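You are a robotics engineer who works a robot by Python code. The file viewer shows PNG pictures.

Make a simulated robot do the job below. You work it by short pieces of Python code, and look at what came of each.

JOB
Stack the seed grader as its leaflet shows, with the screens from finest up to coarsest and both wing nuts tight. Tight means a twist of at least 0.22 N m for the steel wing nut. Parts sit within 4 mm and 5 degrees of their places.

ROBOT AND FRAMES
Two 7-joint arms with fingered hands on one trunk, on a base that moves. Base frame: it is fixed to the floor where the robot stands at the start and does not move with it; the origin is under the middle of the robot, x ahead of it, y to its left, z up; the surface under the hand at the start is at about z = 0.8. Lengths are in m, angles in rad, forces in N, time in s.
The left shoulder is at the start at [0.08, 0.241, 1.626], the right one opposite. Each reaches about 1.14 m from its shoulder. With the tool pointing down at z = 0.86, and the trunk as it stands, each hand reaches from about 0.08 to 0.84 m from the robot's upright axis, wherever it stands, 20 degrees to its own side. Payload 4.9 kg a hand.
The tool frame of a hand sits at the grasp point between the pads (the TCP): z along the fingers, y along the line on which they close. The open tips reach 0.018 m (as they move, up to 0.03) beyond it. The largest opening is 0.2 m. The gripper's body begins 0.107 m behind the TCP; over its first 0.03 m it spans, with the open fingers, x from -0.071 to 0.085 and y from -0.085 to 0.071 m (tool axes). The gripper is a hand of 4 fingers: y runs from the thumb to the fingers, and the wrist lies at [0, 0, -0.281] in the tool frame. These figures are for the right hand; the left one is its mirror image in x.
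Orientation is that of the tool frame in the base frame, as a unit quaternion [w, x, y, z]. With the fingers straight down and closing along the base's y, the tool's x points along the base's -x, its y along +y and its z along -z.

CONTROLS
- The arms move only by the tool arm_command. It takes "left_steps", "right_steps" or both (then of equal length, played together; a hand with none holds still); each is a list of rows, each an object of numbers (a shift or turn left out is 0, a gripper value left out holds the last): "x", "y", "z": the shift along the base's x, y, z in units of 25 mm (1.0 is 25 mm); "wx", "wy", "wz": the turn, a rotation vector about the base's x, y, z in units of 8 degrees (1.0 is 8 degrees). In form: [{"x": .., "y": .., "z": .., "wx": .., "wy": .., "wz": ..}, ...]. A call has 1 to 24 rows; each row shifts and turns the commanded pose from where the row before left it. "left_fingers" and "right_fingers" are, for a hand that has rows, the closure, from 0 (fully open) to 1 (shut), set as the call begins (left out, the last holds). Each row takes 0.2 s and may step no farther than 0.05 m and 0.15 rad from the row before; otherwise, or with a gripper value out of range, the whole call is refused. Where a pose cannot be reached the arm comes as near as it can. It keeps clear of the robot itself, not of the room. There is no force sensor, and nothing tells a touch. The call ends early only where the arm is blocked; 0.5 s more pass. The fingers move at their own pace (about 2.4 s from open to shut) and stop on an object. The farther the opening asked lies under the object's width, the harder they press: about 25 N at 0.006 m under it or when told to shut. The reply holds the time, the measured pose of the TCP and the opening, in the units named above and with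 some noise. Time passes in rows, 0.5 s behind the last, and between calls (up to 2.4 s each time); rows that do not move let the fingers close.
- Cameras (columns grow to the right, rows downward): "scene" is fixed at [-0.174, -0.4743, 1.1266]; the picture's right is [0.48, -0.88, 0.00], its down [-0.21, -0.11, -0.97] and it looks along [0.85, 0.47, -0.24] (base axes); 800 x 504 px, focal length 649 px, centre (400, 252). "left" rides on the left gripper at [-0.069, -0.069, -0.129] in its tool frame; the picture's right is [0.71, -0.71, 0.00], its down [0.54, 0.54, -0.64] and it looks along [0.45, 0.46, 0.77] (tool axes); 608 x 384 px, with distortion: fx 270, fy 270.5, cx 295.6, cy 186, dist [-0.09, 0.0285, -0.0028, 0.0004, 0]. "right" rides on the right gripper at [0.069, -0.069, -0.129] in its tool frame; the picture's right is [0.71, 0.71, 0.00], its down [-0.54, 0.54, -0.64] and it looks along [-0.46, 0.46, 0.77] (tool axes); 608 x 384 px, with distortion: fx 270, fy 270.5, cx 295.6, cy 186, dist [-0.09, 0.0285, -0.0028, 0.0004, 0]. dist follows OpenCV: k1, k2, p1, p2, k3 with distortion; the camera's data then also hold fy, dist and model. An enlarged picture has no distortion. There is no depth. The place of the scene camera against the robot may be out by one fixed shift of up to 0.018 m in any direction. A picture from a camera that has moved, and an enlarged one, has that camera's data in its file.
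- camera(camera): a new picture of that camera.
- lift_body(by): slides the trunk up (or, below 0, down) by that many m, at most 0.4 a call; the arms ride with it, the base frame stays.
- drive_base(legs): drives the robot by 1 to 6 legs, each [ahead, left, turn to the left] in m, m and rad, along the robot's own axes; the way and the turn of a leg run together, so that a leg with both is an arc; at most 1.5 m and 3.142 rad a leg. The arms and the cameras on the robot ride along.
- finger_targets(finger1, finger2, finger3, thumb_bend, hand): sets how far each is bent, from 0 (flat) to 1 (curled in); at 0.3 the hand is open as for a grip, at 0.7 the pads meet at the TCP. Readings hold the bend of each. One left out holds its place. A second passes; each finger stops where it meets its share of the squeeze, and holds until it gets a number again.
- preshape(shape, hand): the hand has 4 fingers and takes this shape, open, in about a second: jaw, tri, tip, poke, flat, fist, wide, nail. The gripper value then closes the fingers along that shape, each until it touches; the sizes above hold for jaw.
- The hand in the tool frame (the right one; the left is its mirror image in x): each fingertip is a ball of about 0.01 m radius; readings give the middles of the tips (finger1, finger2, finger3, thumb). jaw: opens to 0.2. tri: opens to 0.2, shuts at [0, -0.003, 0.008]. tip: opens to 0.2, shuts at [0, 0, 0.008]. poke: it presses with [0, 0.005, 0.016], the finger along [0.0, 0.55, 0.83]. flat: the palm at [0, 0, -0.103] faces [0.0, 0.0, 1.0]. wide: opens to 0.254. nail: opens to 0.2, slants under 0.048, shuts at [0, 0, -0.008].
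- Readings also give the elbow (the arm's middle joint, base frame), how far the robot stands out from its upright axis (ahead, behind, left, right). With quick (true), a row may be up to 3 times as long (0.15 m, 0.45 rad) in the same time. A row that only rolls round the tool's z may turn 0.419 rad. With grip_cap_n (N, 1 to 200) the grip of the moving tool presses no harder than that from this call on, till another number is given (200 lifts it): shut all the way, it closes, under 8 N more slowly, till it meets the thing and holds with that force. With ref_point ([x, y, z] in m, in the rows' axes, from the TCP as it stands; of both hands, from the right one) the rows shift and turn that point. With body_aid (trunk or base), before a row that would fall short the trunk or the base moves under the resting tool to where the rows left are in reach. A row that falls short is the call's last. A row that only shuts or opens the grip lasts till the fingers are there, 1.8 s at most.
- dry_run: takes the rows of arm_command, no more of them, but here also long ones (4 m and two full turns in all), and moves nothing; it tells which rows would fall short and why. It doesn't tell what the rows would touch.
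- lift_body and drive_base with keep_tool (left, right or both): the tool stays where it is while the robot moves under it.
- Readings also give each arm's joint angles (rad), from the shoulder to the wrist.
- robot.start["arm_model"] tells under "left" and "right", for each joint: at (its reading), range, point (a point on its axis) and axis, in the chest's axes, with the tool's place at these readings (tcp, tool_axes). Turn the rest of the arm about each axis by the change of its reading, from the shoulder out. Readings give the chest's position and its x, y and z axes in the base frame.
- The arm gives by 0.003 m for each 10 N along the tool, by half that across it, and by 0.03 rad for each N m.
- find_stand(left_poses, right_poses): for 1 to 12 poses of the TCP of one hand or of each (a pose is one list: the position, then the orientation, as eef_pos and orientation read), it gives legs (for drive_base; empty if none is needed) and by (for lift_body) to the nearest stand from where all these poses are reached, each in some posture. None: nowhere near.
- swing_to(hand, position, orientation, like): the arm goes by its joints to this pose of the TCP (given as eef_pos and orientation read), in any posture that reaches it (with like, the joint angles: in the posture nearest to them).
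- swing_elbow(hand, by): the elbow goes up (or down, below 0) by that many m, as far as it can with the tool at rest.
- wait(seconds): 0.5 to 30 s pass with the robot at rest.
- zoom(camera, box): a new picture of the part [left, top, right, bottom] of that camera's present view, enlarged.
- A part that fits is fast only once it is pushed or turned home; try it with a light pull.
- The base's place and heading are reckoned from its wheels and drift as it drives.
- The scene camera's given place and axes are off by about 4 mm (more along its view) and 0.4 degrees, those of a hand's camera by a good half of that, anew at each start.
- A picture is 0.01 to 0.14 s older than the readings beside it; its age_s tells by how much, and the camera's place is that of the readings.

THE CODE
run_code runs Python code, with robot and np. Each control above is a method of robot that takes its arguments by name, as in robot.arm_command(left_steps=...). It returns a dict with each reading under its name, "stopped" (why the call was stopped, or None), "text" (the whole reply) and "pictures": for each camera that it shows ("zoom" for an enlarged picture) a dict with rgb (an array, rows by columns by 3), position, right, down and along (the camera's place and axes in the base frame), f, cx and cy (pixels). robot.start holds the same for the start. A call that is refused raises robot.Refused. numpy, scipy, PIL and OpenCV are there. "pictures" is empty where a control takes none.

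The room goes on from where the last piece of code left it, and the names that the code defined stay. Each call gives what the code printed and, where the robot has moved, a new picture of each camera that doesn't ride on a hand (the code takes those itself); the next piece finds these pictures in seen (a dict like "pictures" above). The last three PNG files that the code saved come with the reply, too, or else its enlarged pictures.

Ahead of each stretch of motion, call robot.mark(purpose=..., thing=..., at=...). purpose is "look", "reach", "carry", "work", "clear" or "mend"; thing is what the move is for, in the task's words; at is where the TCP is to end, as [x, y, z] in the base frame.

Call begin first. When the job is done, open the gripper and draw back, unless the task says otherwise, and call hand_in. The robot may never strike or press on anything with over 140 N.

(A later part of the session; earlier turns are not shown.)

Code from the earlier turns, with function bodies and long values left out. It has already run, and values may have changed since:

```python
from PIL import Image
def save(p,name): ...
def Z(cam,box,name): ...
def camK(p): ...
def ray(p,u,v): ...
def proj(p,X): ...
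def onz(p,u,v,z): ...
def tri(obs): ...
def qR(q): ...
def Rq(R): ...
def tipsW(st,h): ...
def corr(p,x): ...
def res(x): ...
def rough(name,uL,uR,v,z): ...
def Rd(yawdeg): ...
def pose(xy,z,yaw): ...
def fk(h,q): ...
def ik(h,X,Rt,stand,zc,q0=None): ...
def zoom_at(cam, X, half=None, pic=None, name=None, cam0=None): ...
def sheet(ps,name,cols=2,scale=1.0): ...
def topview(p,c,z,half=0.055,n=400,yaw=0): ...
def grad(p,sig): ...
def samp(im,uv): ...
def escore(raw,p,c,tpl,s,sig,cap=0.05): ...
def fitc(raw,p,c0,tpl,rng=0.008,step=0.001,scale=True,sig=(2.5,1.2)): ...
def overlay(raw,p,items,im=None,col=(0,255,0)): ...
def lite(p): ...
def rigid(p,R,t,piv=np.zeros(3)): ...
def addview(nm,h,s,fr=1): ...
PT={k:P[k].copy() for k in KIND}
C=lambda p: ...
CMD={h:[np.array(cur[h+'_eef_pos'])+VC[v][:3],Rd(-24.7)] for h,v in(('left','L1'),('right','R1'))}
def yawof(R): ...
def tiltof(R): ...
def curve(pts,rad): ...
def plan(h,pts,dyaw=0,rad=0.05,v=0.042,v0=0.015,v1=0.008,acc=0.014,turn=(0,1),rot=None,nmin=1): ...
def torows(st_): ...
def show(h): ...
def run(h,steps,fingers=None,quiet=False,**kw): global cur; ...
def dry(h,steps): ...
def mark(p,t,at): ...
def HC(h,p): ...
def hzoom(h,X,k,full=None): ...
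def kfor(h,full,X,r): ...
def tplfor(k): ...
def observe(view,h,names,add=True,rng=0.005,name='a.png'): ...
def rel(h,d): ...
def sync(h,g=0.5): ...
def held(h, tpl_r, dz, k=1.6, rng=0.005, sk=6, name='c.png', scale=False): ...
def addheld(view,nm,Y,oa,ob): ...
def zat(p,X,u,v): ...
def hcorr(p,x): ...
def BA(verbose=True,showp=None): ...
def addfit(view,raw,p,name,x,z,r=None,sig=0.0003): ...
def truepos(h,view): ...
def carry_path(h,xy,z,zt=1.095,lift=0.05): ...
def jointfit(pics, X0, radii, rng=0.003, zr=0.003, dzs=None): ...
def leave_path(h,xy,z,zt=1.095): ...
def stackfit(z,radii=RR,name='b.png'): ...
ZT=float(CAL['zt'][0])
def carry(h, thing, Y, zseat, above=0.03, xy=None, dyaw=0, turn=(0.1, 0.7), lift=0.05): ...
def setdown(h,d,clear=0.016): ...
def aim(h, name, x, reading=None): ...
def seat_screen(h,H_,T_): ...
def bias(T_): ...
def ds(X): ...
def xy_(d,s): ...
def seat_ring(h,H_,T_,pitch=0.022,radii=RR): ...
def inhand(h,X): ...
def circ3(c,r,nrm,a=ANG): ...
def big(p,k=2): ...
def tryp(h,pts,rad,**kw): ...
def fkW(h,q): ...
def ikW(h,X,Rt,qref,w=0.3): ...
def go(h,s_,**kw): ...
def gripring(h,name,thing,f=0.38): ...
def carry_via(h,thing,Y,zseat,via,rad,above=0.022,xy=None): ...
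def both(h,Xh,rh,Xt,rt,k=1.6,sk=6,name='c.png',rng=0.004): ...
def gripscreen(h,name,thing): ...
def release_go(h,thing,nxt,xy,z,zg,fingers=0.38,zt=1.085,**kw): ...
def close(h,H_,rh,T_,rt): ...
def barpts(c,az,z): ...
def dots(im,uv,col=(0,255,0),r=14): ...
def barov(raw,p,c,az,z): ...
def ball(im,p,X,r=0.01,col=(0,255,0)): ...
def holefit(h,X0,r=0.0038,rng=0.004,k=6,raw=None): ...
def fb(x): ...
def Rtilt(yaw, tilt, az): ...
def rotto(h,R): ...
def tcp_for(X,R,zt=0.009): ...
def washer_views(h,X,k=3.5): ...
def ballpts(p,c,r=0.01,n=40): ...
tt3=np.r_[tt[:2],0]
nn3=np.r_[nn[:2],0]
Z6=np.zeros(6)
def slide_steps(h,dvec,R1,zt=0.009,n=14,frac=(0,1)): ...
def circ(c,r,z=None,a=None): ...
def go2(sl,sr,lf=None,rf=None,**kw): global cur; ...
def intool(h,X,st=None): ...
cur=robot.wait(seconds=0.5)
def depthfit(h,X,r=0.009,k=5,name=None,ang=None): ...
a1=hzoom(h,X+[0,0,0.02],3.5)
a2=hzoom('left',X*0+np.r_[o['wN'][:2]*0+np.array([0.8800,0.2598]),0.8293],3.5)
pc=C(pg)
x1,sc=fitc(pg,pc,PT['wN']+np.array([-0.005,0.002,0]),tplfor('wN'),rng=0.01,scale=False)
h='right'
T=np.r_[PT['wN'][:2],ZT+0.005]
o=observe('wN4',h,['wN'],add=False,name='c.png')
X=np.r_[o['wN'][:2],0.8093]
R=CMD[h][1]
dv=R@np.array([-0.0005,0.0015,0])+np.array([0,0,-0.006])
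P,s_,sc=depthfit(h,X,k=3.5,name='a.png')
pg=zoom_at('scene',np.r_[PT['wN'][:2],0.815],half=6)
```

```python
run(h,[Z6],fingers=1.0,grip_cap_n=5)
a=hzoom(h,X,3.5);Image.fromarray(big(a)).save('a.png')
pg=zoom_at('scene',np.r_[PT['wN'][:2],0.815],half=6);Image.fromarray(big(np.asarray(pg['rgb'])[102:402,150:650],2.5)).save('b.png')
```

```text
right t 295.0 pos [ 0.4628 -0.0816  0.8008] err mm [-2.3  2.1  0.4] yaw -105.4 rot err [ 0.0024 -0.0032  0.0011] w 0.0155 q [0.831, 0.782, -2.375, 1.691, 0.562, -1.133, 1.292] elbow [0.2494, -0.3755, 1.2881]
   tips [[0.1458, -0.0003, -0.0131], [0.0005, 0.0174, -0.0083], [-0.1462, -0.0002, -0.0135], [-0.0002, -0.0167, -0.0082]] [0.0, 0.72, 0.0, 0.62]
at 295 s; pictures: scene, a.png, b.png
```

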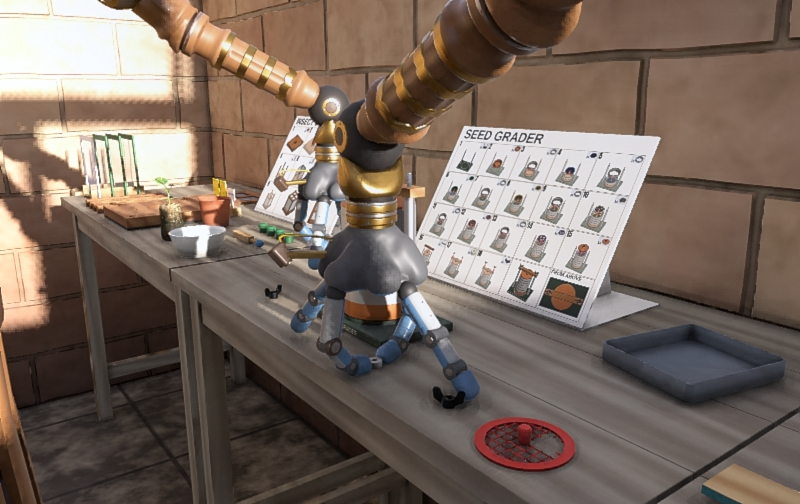

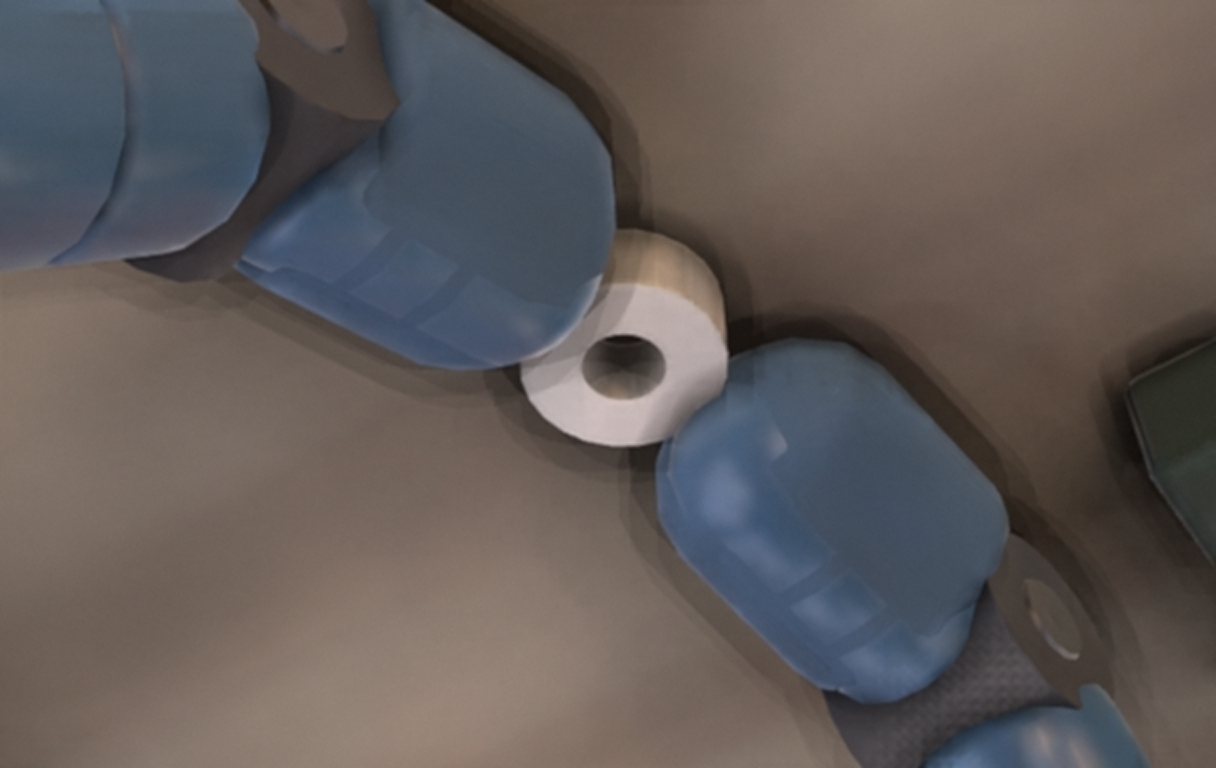

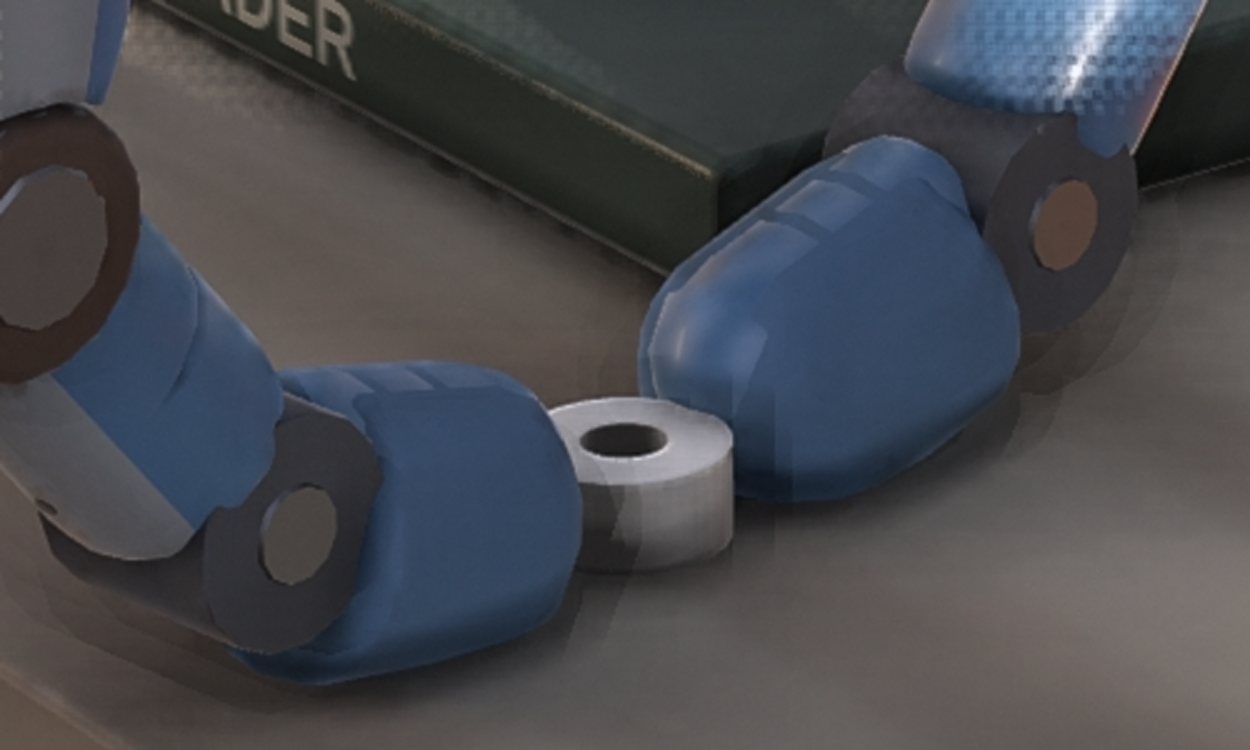

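```python
run(h,[np.r_[0,0,-0.0007,0,0,0]]*2+[Z6])
a=hzoom(h,X,3.5);Image.fromarray(big(a)).save('a.png')
pg=zoom_at('scene',np.r_[PT['wN'][:2],0.815],half=6);Image.fromarray(big(np.asarray(pg['rgb'])[102:402,150:650],2.5)).save('b.png')
```

```text
right t 295.9 pos [ 0.4624 -0.082   0.8006] err mm [-2.7  1.7  1.6] yaw -105.4 rot err [ 0.0008 -0.0044  0.0011] w 0.0142 q [0.831, 0.78, -2.375, 1.689, 0.56, -1.134, 1.292] elbow [0.2494, -0.3755, 1.2881]
   tips [[0.1371, -0.0001, -0.0071], [0.0007, 0.0152, -0.0089], [-0.1391, 0.0001, -0.0072], [0.0002, -0.0157, -0.0086]] [0.12, 0.73, 0.08, 0.62]
at 296 s; pictures: scene, a.png, b.png
```

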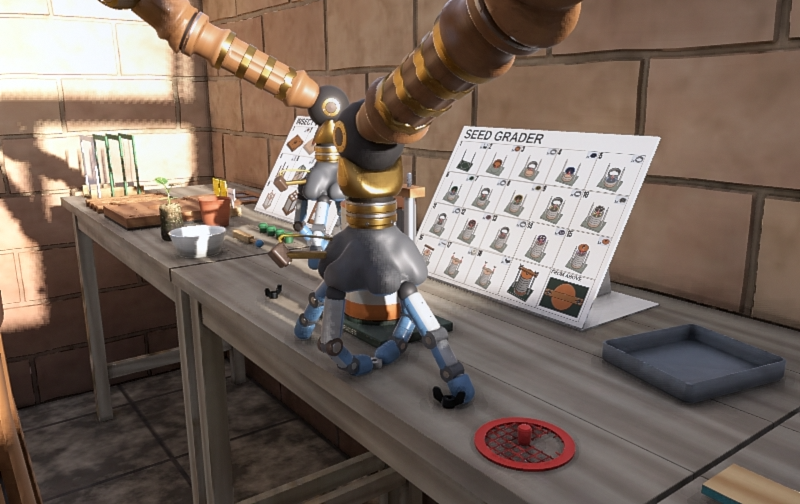

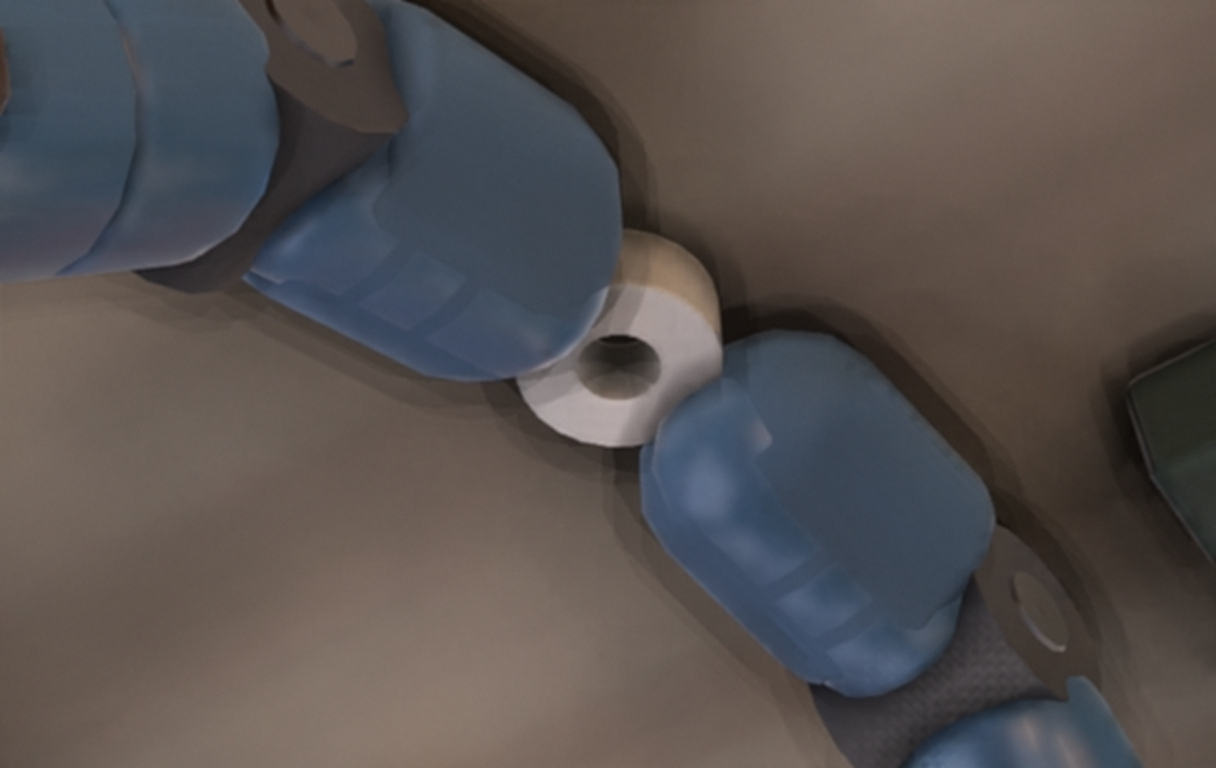

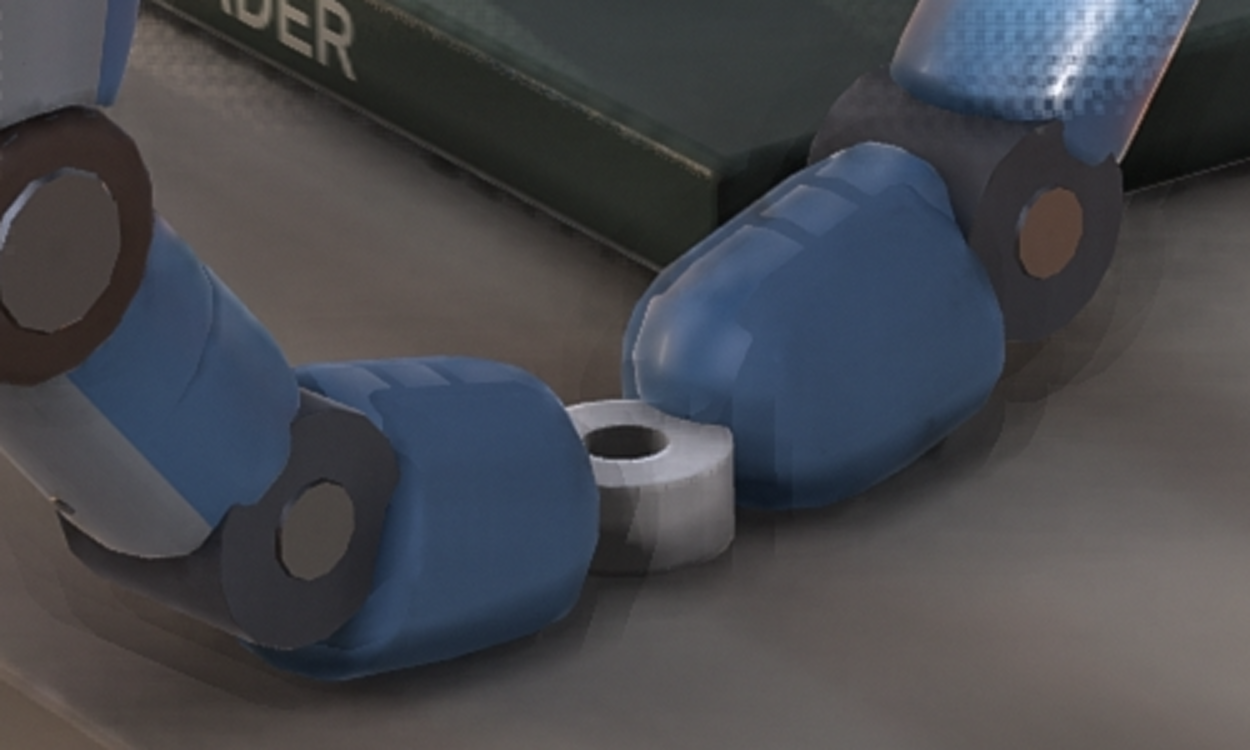

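```python
mark('carry','spacer',rel(h,[0,0,0.02]))
go(h,[np.r_[0,0,0.004,0,0,0]]+[np.r_[0,0,0.008,0,0,0]]*2)
XR=X+[0,0,0.017]
a=hzoom(h,XR,3.5);Image.fromarray(big(a)).save('a.png')
pg=zoom_at('scene',np.r_[PT['wN'][:2],0.822],half=6);Image.fromarray(big(np.asarray(pg['rgb'])[102:402,150:650],2.5)).save('b.png')
```

```text
right t 297.1 pos [ 0.4625 -0.0821  0.8191] err mm [-2.6  1.6  0.1] yaw -105.4 rot err [ 0.0024 -0.0032  0.0011] w 0.0134 q [0.833, 0.808, -2.374, 1.742, 0.572, -1.159, 1.309] elbow [0.2521, -0.3839, 1.2957]
   tips [[0.1239, -0.0004, 0.002], [0.0007, 0.0152, -0.0089], [-0.124, 0.0004, 0.0027], [-0.0007, -0.0163, -0.0086]] [0.21, 0.73, 0.21, 0.62]
at 297 s; pictures: scene, a.png, b.png
```

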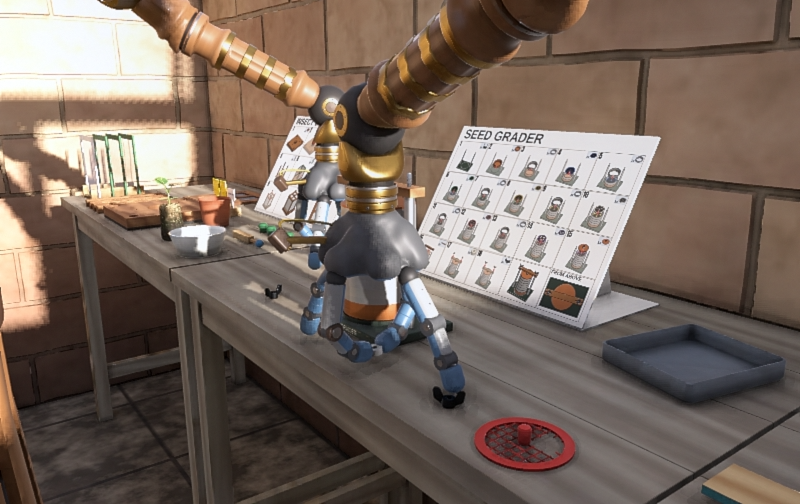

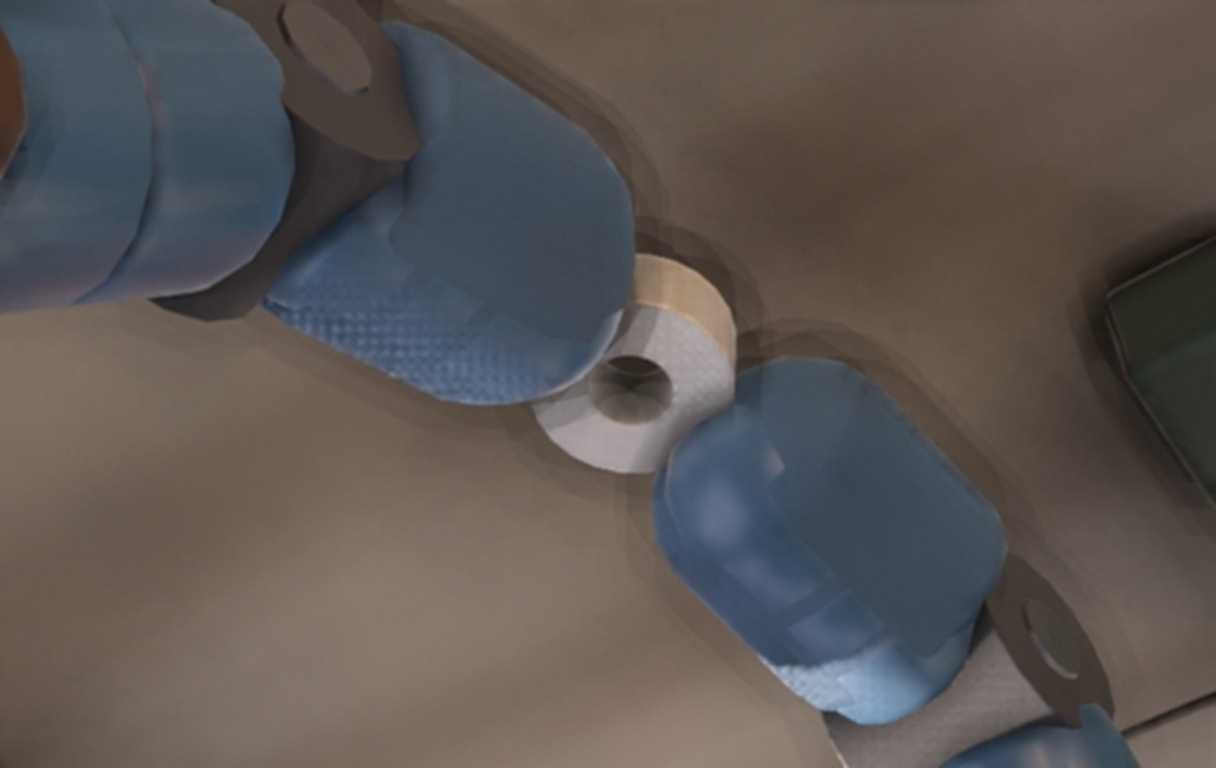

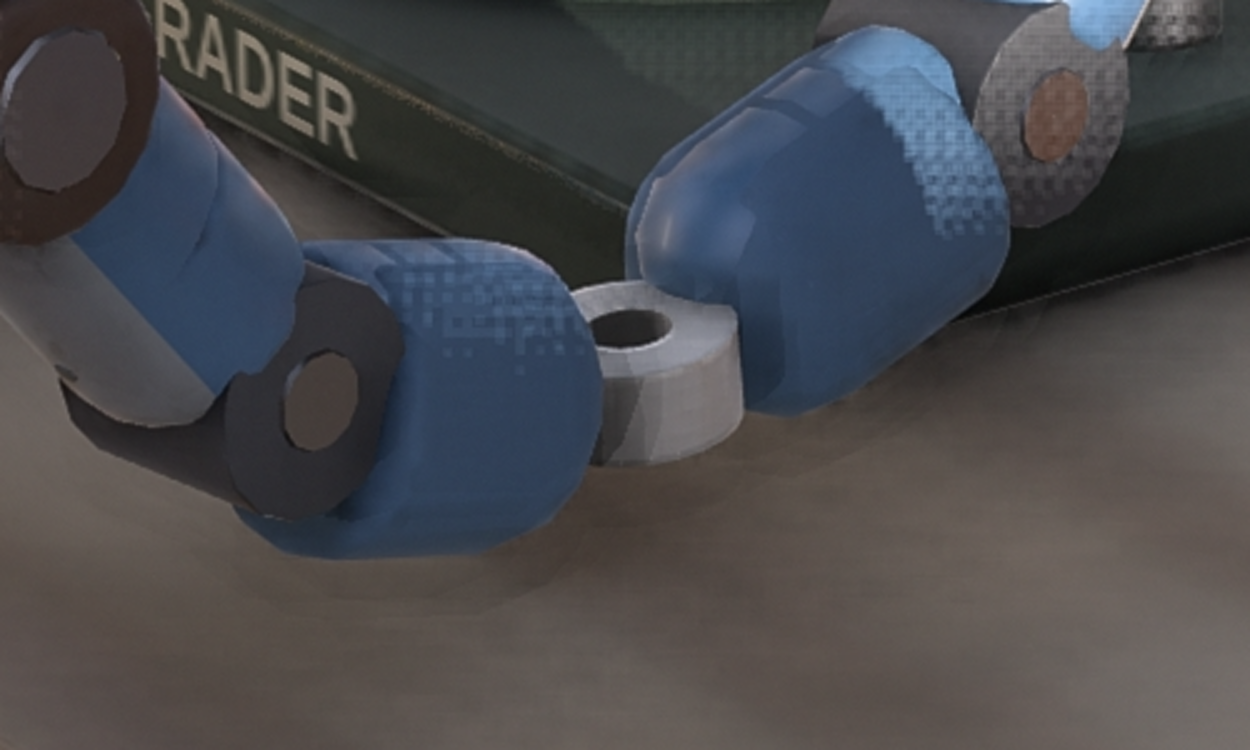

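```python
pa=HC('right',a);pc=C(pg)
def tri2(obs):
    A=np.zeros((3,3));b=np.zeros(3);L=[]
    for p,u,v in obs:
        o,d=ray(p,u,v);d=d/np.linalg.norm(d);M=np.eye(3)-np.outer(d,d);A+=M;b+=M@o;L.append((o,M))
    X=np.linalg.solve(A,b);return X,[round(1000*np.linalg.norm(M@(X-o)),2) for o,M in L]
Xh,res=tri2([(pa,630/2,388/2),(pc,150+625/2.5,102+328/2.5)]);print(Xh,res,np.round(intool('right',Xh)*1000,1))
o_,d_=ray(pa,315,194);ot=intool('right',o_);dt=d_@qR(cur['right_orientation'])
for z in (-0.006,-0.007,-0.008): print(z,np.round((ot+dt*(z-ot[2])/dt[2])*1000,1))
pl_=HC('left',a2);o_,d_=ray(pl_,(1378-912)/1.5,287/1.5);ot=intool('left',o_);dt=d_@qR(cur['left_orientation'])
for z in (-0.005,-0.006,-0.007): print(z,np.round((ot+dt*(z-ot[2])/dt[2])*1000,1))
```

```text
[ 0.4637 -0.083   0.8262] [np.float64(0.08), np.float64(0.08)] [-0.5  1.4 -7.1]
-0.006 [-1.2  2.1 -6. ]
-0.007 [-0.6  1.5 -7. ]
-0.008 [-0.  1. -8.]
-0.005 [ 4.1  0.5 -5. ]
-0.006 [ 3.5 -0.1 -6. ]
-0.007 [ 2.9 -0.6 -7. ]
at 297 s; pictures: none, as the robot has not moved
```

```python
h='right';sync(h,0.7)
INH={'right':np.array([-0.0005,0.002,0.0009]),'left':np.array([0.0032,-0.0003,0.0015])}
Rt=Rd(-135);T=PT['rodR']+np.array([0,0,0.005])-Rt@INH[h];print(T)
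P0=CMD[h][0].copy();mark('carry','spacer',T)
w1=P0+np.array([0,0,0.03]);w2=np.r_[(P0-0.022*tt3-0.01*nn3)[:2],0.92];w3=np.r_[w2[:2],1.058];w4=np.r_[T[:2],1.058]
cv=curve([P0,w1,w2,w3,w4,T],0.03);sc_=np.r_[0,np.cumsum(np.linalg.norm(np.diff(cv,axis=0),axis=1))]
f0=sc_[np.argmax(cv[:,2]>1.035)]/sc_[-1];print(f0)
s_=plan(h,[w1,w2,w3,w4,T],rot=rotto(h,Rt),rad=0.03,v=0.032,v0=0.008,v1=0.003,acc=0.005,turn=(f0,0.93));print(len(s_))
go(h,s_+[Z6])
def rodviews(h,rod,dz=0.004,k=4.5):
    X=PT[rod]+np.array([0,0,dz])
    pg=zoom_at('scene',X,half=6);Image.fromarray(big(np.asarray(pg['rgb'])[152:352,275:525],4)).save('b.png')
    a=hzoom(h,X,k);Image.fromarray(big(a)).save('a.png');return a,pg
a,pg=rodviews(h,'rodR');show('left')
```

```text
[ 0.5706 -0.0728  1.0327]
0.5917126010781887
17
right t 300.9 pos [ 0.5715 -0.0716  1.0325] err mm [ 0.9  1.2 -0.2] yaw -135.0 rot err [-0.0026  0.0011  0.0005] w 0.0129 q [0.73, 0.846, -1.901, 2.004, 0.784, -1.63, 1.728] elbow [0.2979, -0.391, 1.32]
   tips [[0.1216, -0.0001, 0.0036], [0.0001, 0.0159, -0.0083], [-0.1206, 0.0005, 0.0029], [0.0006, -0.0159, -0.0075]] [0.22, 0.73, 0.22, 0.62]
left t 300.9 pos [0.8785 0.2591 0.8214] err mm [ 0.4  3.3 -1.5] yaw -160.1 rot err [-0.0003  0.002   0.0021] w 0.0098 q [1.091, 0.86, -1.927, 1.216, 0.937, -1.075, -0.368] elbow [0.6181, 0.5043, 1.3243]
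   tips [[-0.1313, -0.0001, -0.0018], [0.0004, 0.0152, -0.0069], [0.132, 0.0003, -0.0021], [0.0002, -0.015, -0.008]] [0.16, 0.73, 0.16, 0.63]
at 301 s; pictures: scene, b.png, a.png
```

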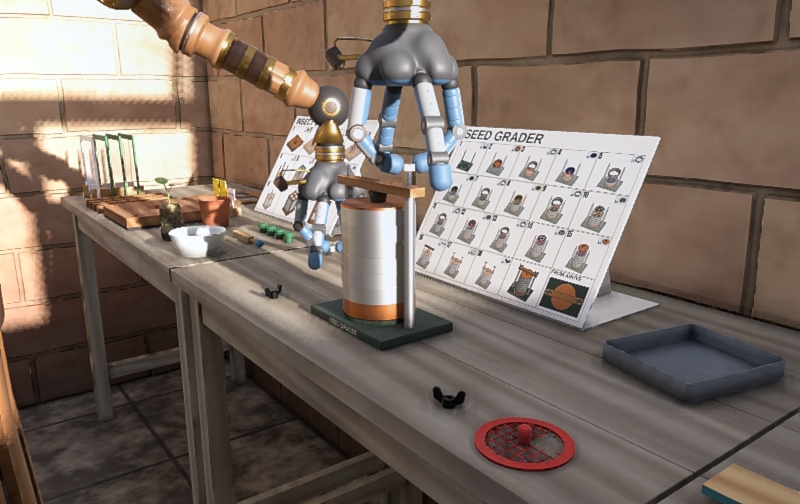

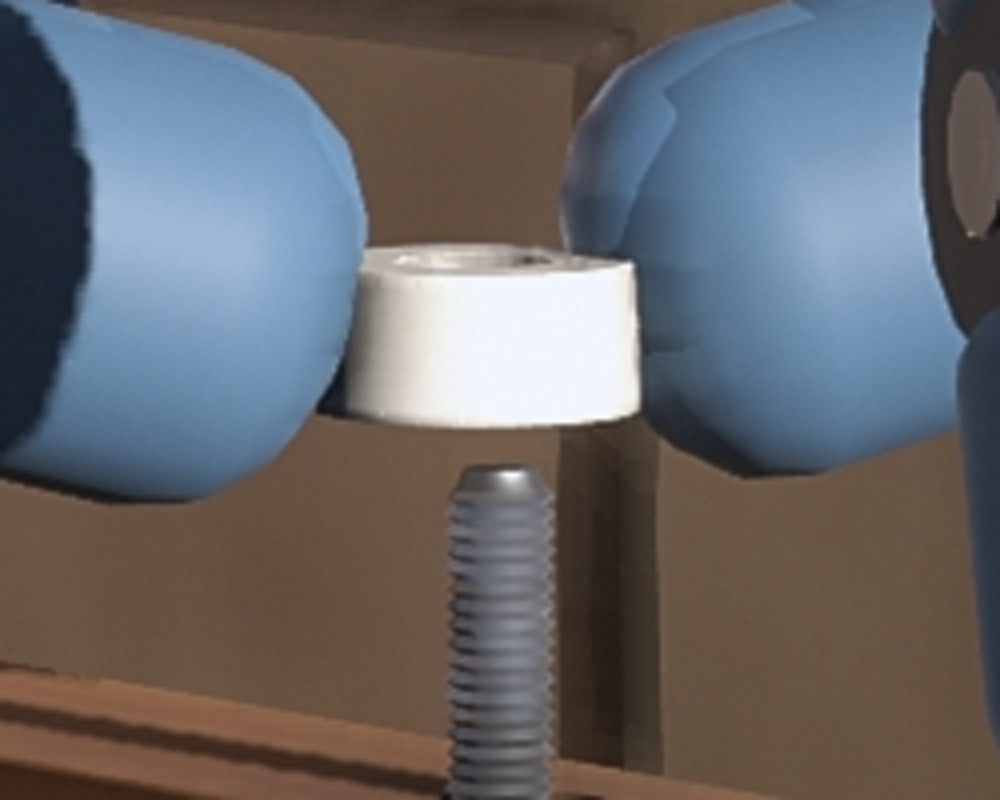

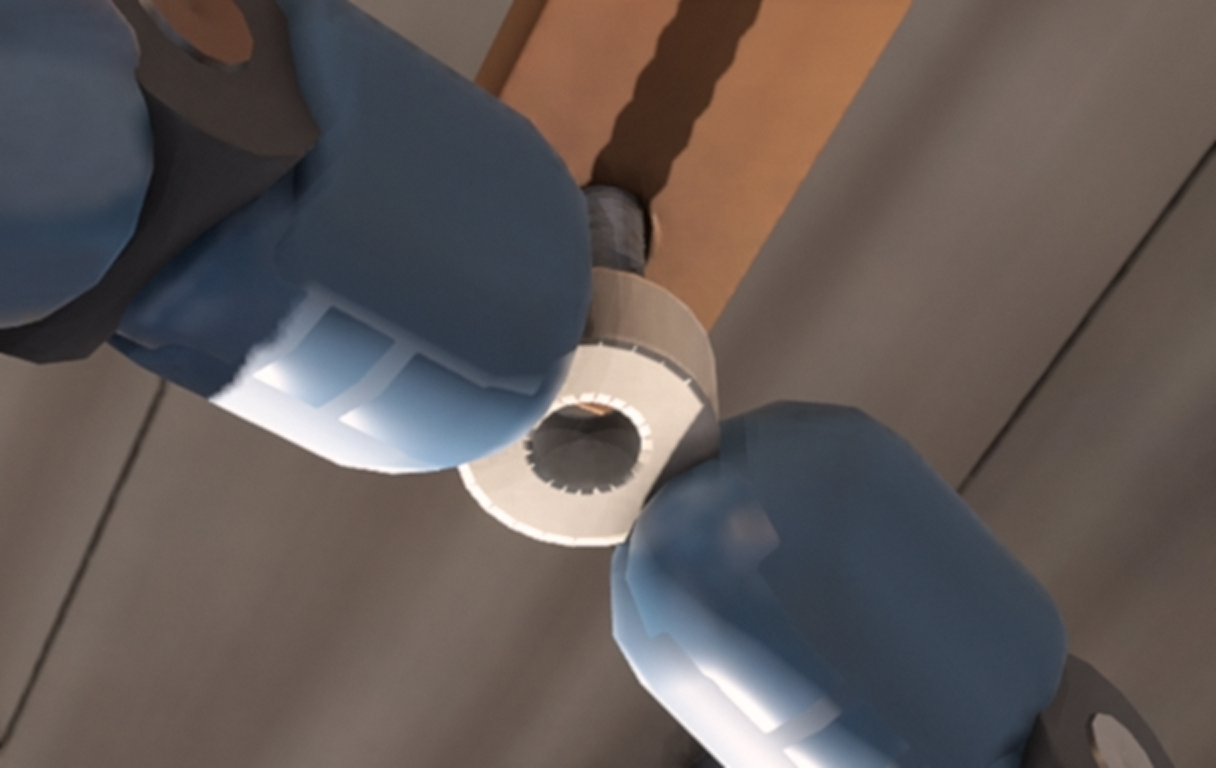

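```python
def vplane(obs):
    A=[];b=[]
    for p,u,v in obs:
        o,d=ray(p,u,v);n=np.array([-d[1],d[0]]);n/=np.linalg.norm(n);A.append(n);b.append(n@o[:2])
    return np.linalg.lstsq(np.array(A),np.array(b),rcond=None)[0]
SB=lambda u,v:(275+u/4,152+v/4)
pa=HC('right',a);pc=C(pg)
rodxy=vplane([(pa,615/2,230/2),(pc,*SB(501,560))]);holexy=vplane([(pa,588/2,445/2),(pc,*SB(477,260))])
print(rodxy,holexy,np.round((rodxy-holexy)*1000,2),tri2([(pa,588/2,445/2),(pc,*SB(477,260))]))
```

```text
[ 0.5724 -0.0743] [ 0.5703 -0.0739] [ 2.04 -0.39] (array([ 0.5703, -0.0739,  1.0385]), [np.float64(0.04), np.float64(0.04)])
at 301 s; pictures: none, as the robot has not moved
```

```python
dv=np.array([0.0018,-0.0004,-0.0018])
go(h,[np.r_[dv/2,0,0,0]]*2+[Z6])
a,pg=rodviews(h,'rodR')
```

```text
right t 301.6 pos [ 0.5721 -0.0725  1.0273] err mm [-0.3  0.7 -3.6] yaw -135.0 rot err [-0.0026  0.0011  0.0005] w 0.0129 q [0.728, 0.845, -1.901, 1.997, 0.782, -1.625, 1.724] elbow [0.2986, -0.3879, 1.3186]
   tips [[0.1216, -0.0001, 0.0036], [0.0001, 0.0159, -0.0083], [-0.1206, 0.0005, 0.0029], [0.0006, -0.0159, -0.0075]] [0.22, 0.73, 0.22, 0.62]
at 302 s; pictures: scene, b.png, a.png
```

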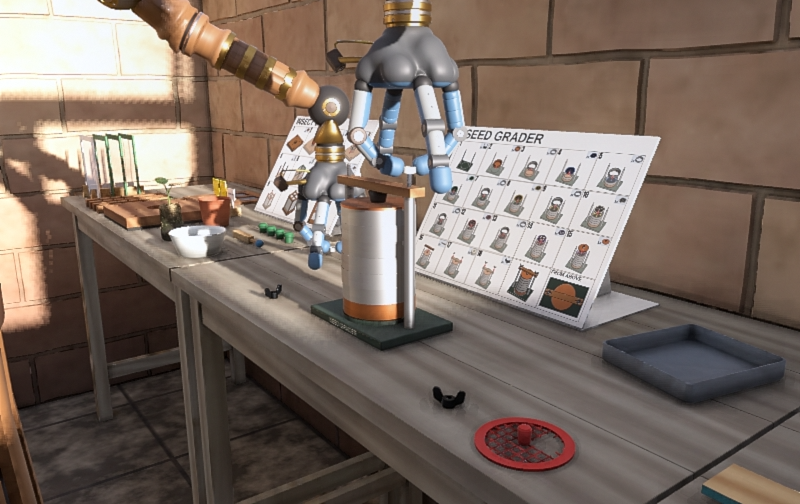

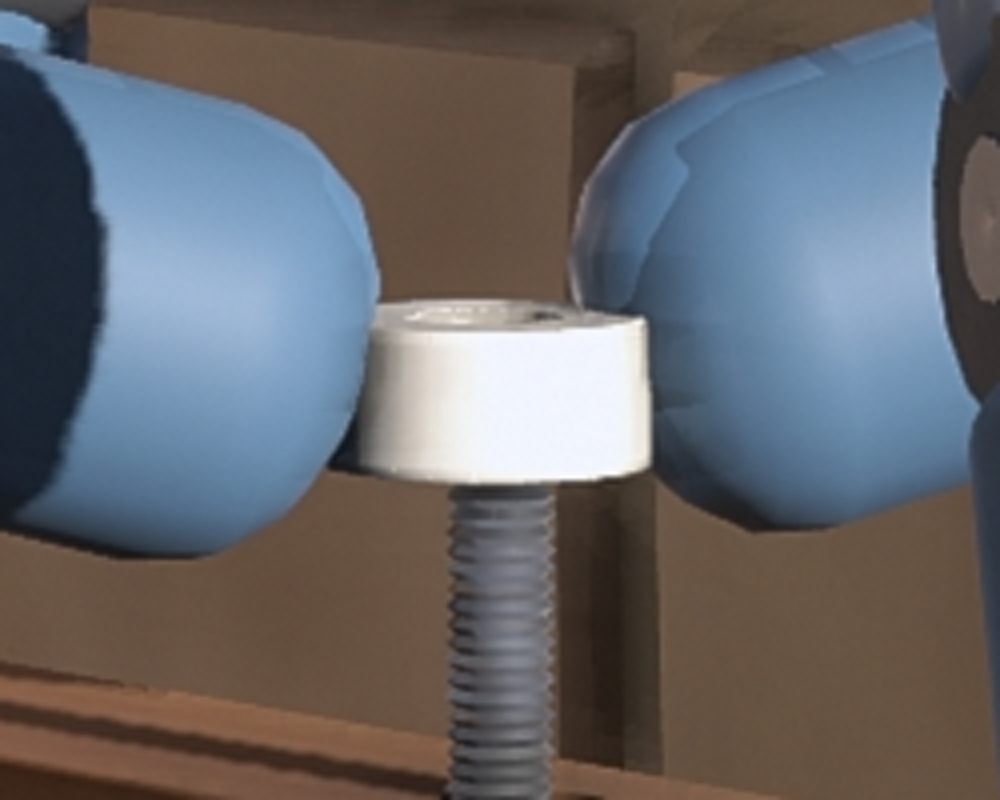

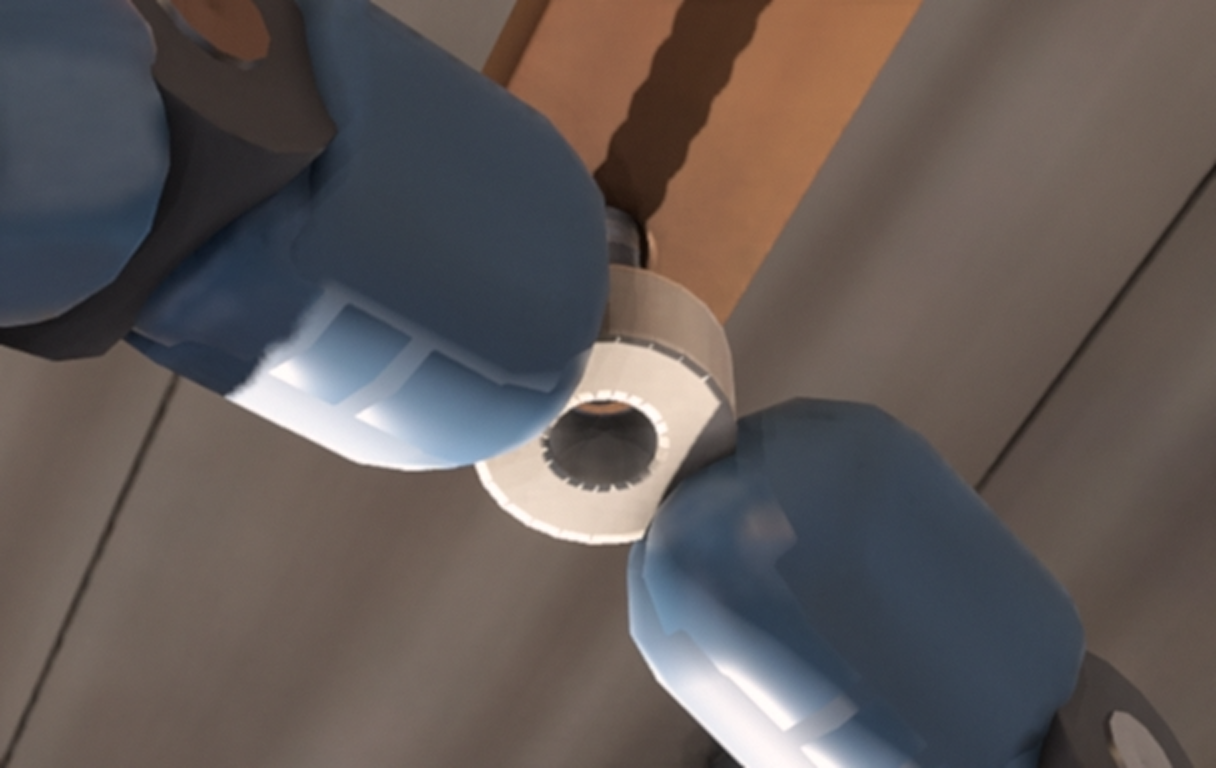

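```python
go(h,[np.r_[0.0005,-0.0004,-0.001,0,0,0],np.r_[0,0,-0.002,0,0,0],np.r_[0,0,-0.002,0,0,0],np.r_[0,0,-0.002,0,0,0]])
a,pg=rodviews(h,'rodR',dz=-0.004)
```

```text
right t 303.0 pos [ 0.5732 -0.0727  1.0231] err mm [ 0.3  0.9 -0.8] yaw -135.0 rot err [-0.0026  0.0011  0.0005] w 0.0129 q [0.73, 0.84, -1.908, 1.983, 0.773, -1.614, 1.717] elbow [0.2999, -0.3861, 1.3189]
   tips [[0.1216, -0.0001, 0.0036], [0.0001, 0.0159, -0.0083], [-0.1206, 0.0005, 0.0029], [0.0006, -0.0159, -0.0075]] [0.22, 0.73, 0.22, 0.62]
at 303 s; pictures: scene, b.png, a.png
```

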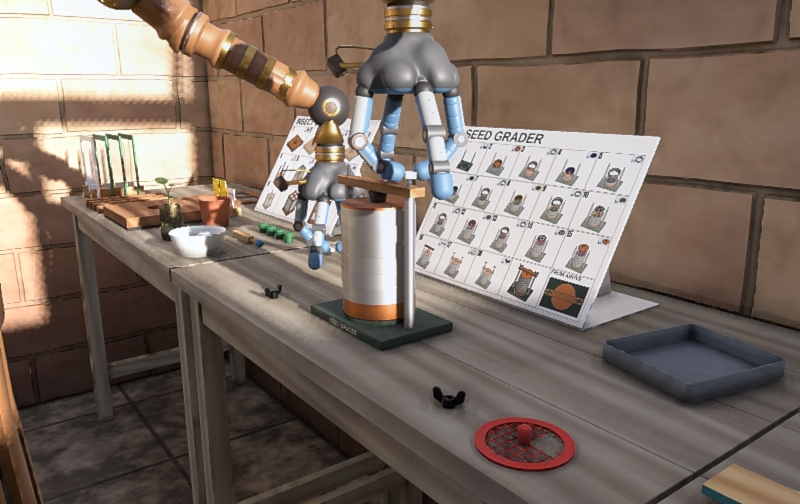

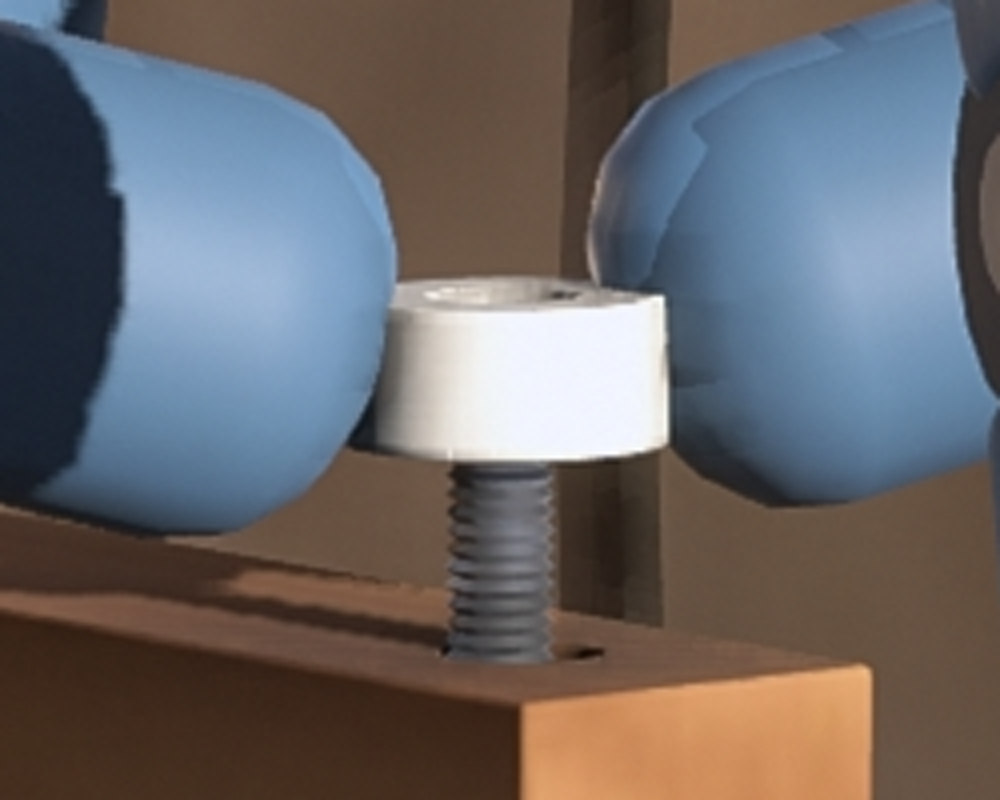

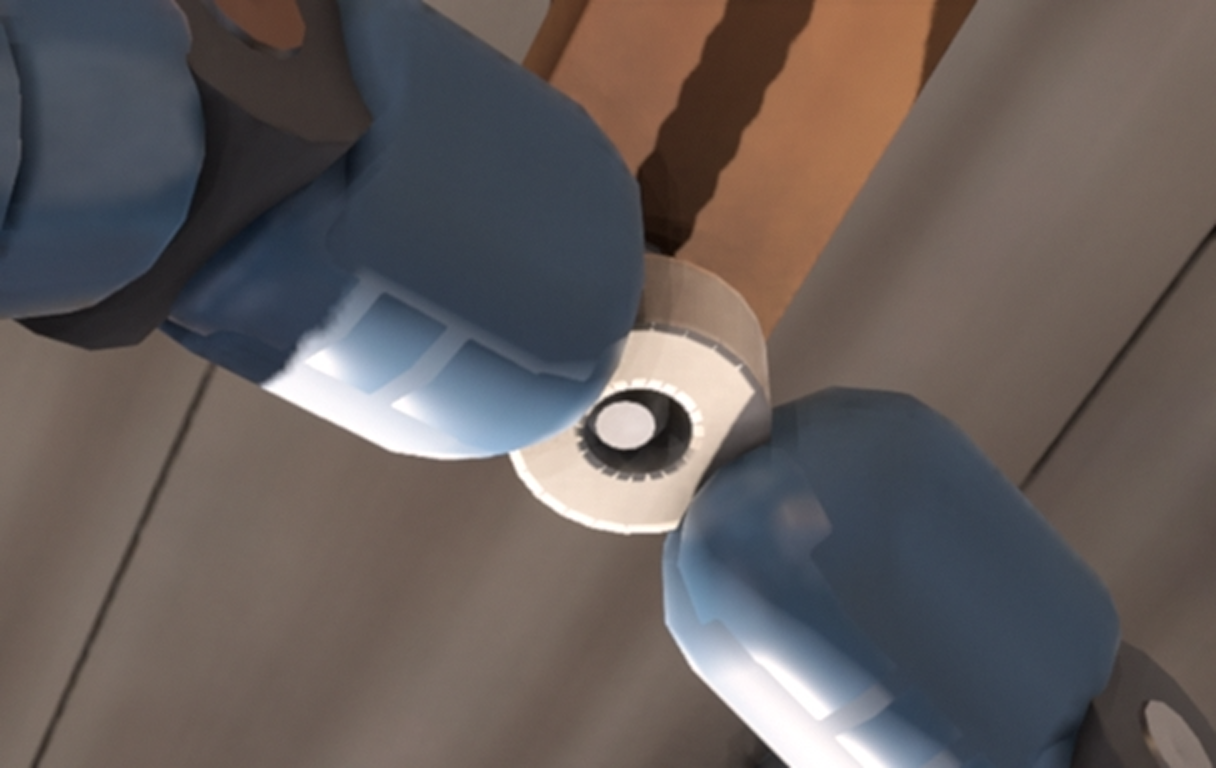

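```python
T=rel(h,[-0.0005,0,-0.0112]);mark('carry','spacer',T)
go(h,[np.r_[-0.0005,0,-0.003,0,0,0],np.r_[0,0,-0.0035,0,0,0],np.r_[0,0,-0.003,0,0,0],np.r_[0,0,-0.0017,0,0,0]])
a,pg=rodviews(h,'rodR',dz=-0.01)
```

```text
right t 304.3 pos [ 0.573  -0.0725  1.0108] err mm [ 0.6  1.1 -1.9] yaw -135.0 rot err [-0.0037 -0.0015  0.0005] w 0.013 q [0.733, 0.831, -1.92, 1.963, 0.761, -1.595, 1.709] elbow [0.2971, -0.3839, 1.3146]
   tips [[0.1216, -0.0001, 0.0036], [0.0001, 0.0159, -0.0083], [-0.1206, 0.0005, 0.0029], [0.0006, -0.0159, -0.0075]] [0.22, 0.73, 0.22, 0.62]
at 304 s; pictures: scene, b.png, a.png
```

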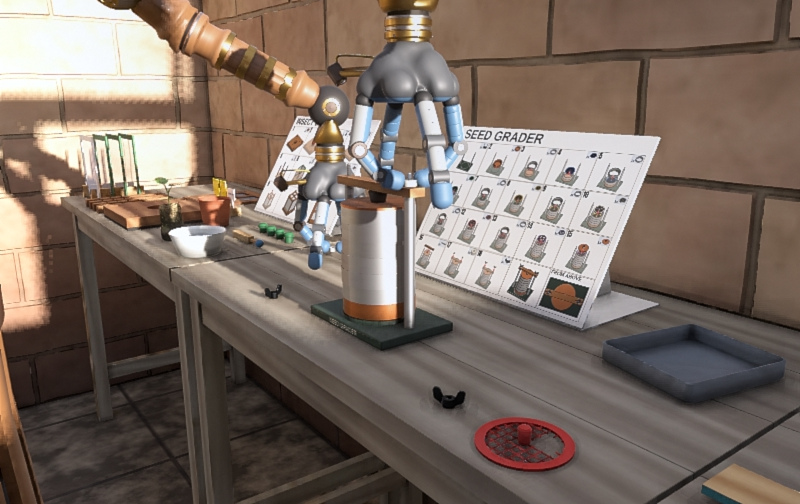

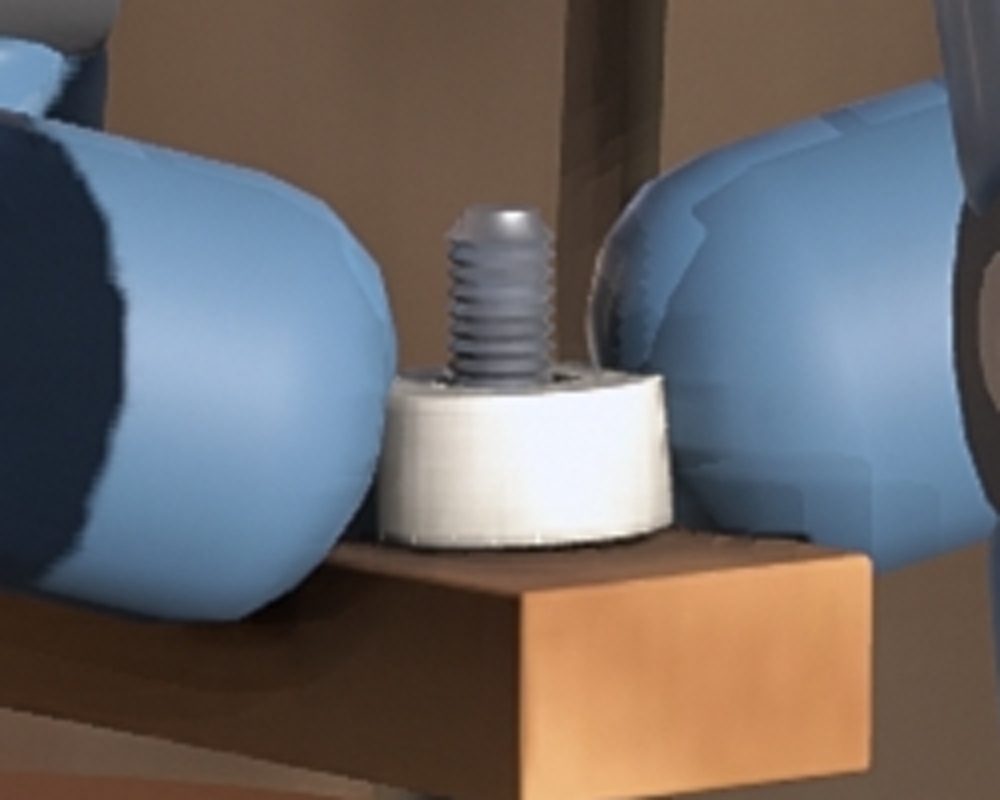

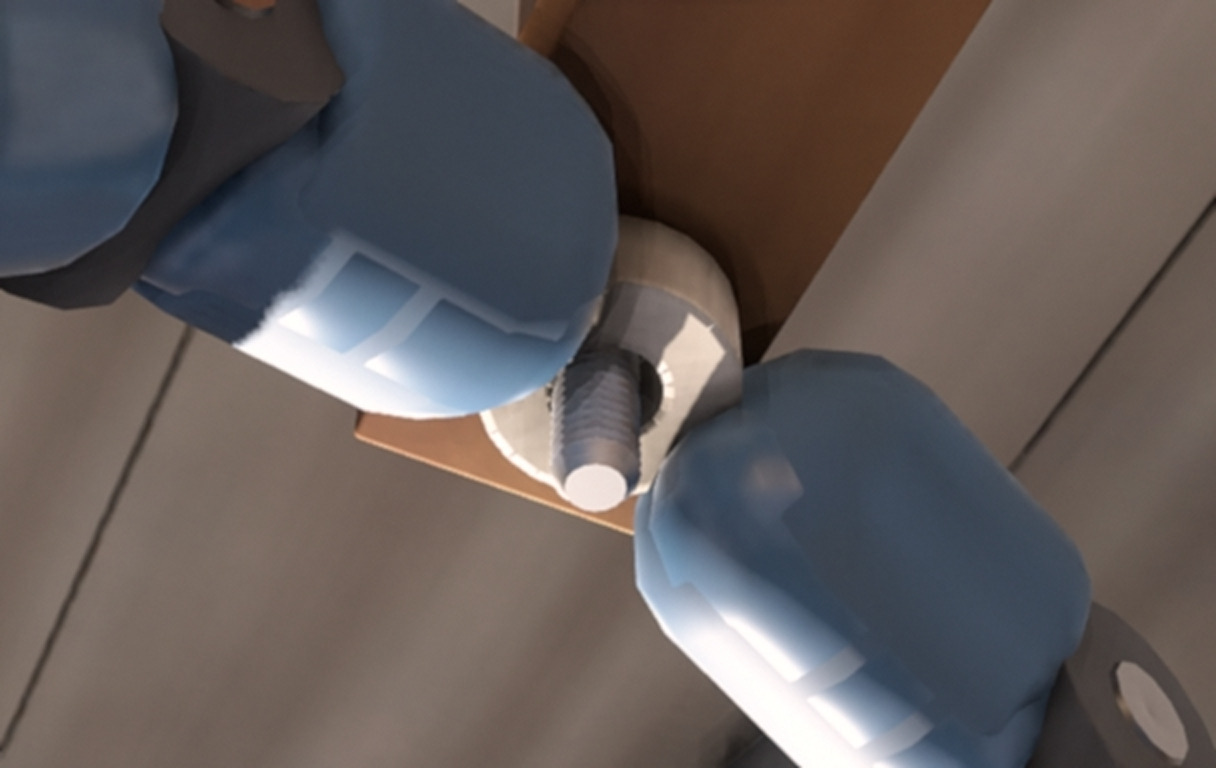

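```python
PT['nutR']=np.array([0.4041,-0.2094,0.8118])
zr=zoom_at('scene',PT['nutR'],half=6);zl=zoom_at('scene',PT['nutL'],half=6)
Image.fromarray(big(np.asarray(zr['rgb'])[152:332,280:520],5)).save('a.png')
Image.fromarray(big(np.asarray(zl['rgb'])[182:312,315:485],7)).save('b.png')
ZRn,ZLn=zr,zl
print(tplfor('nutR'))
```

```text
[(0.007, np.float64(0.8118)), (0.003, np.float64(0.8118))]
at 304 s; pictures: a.png, b.png
```

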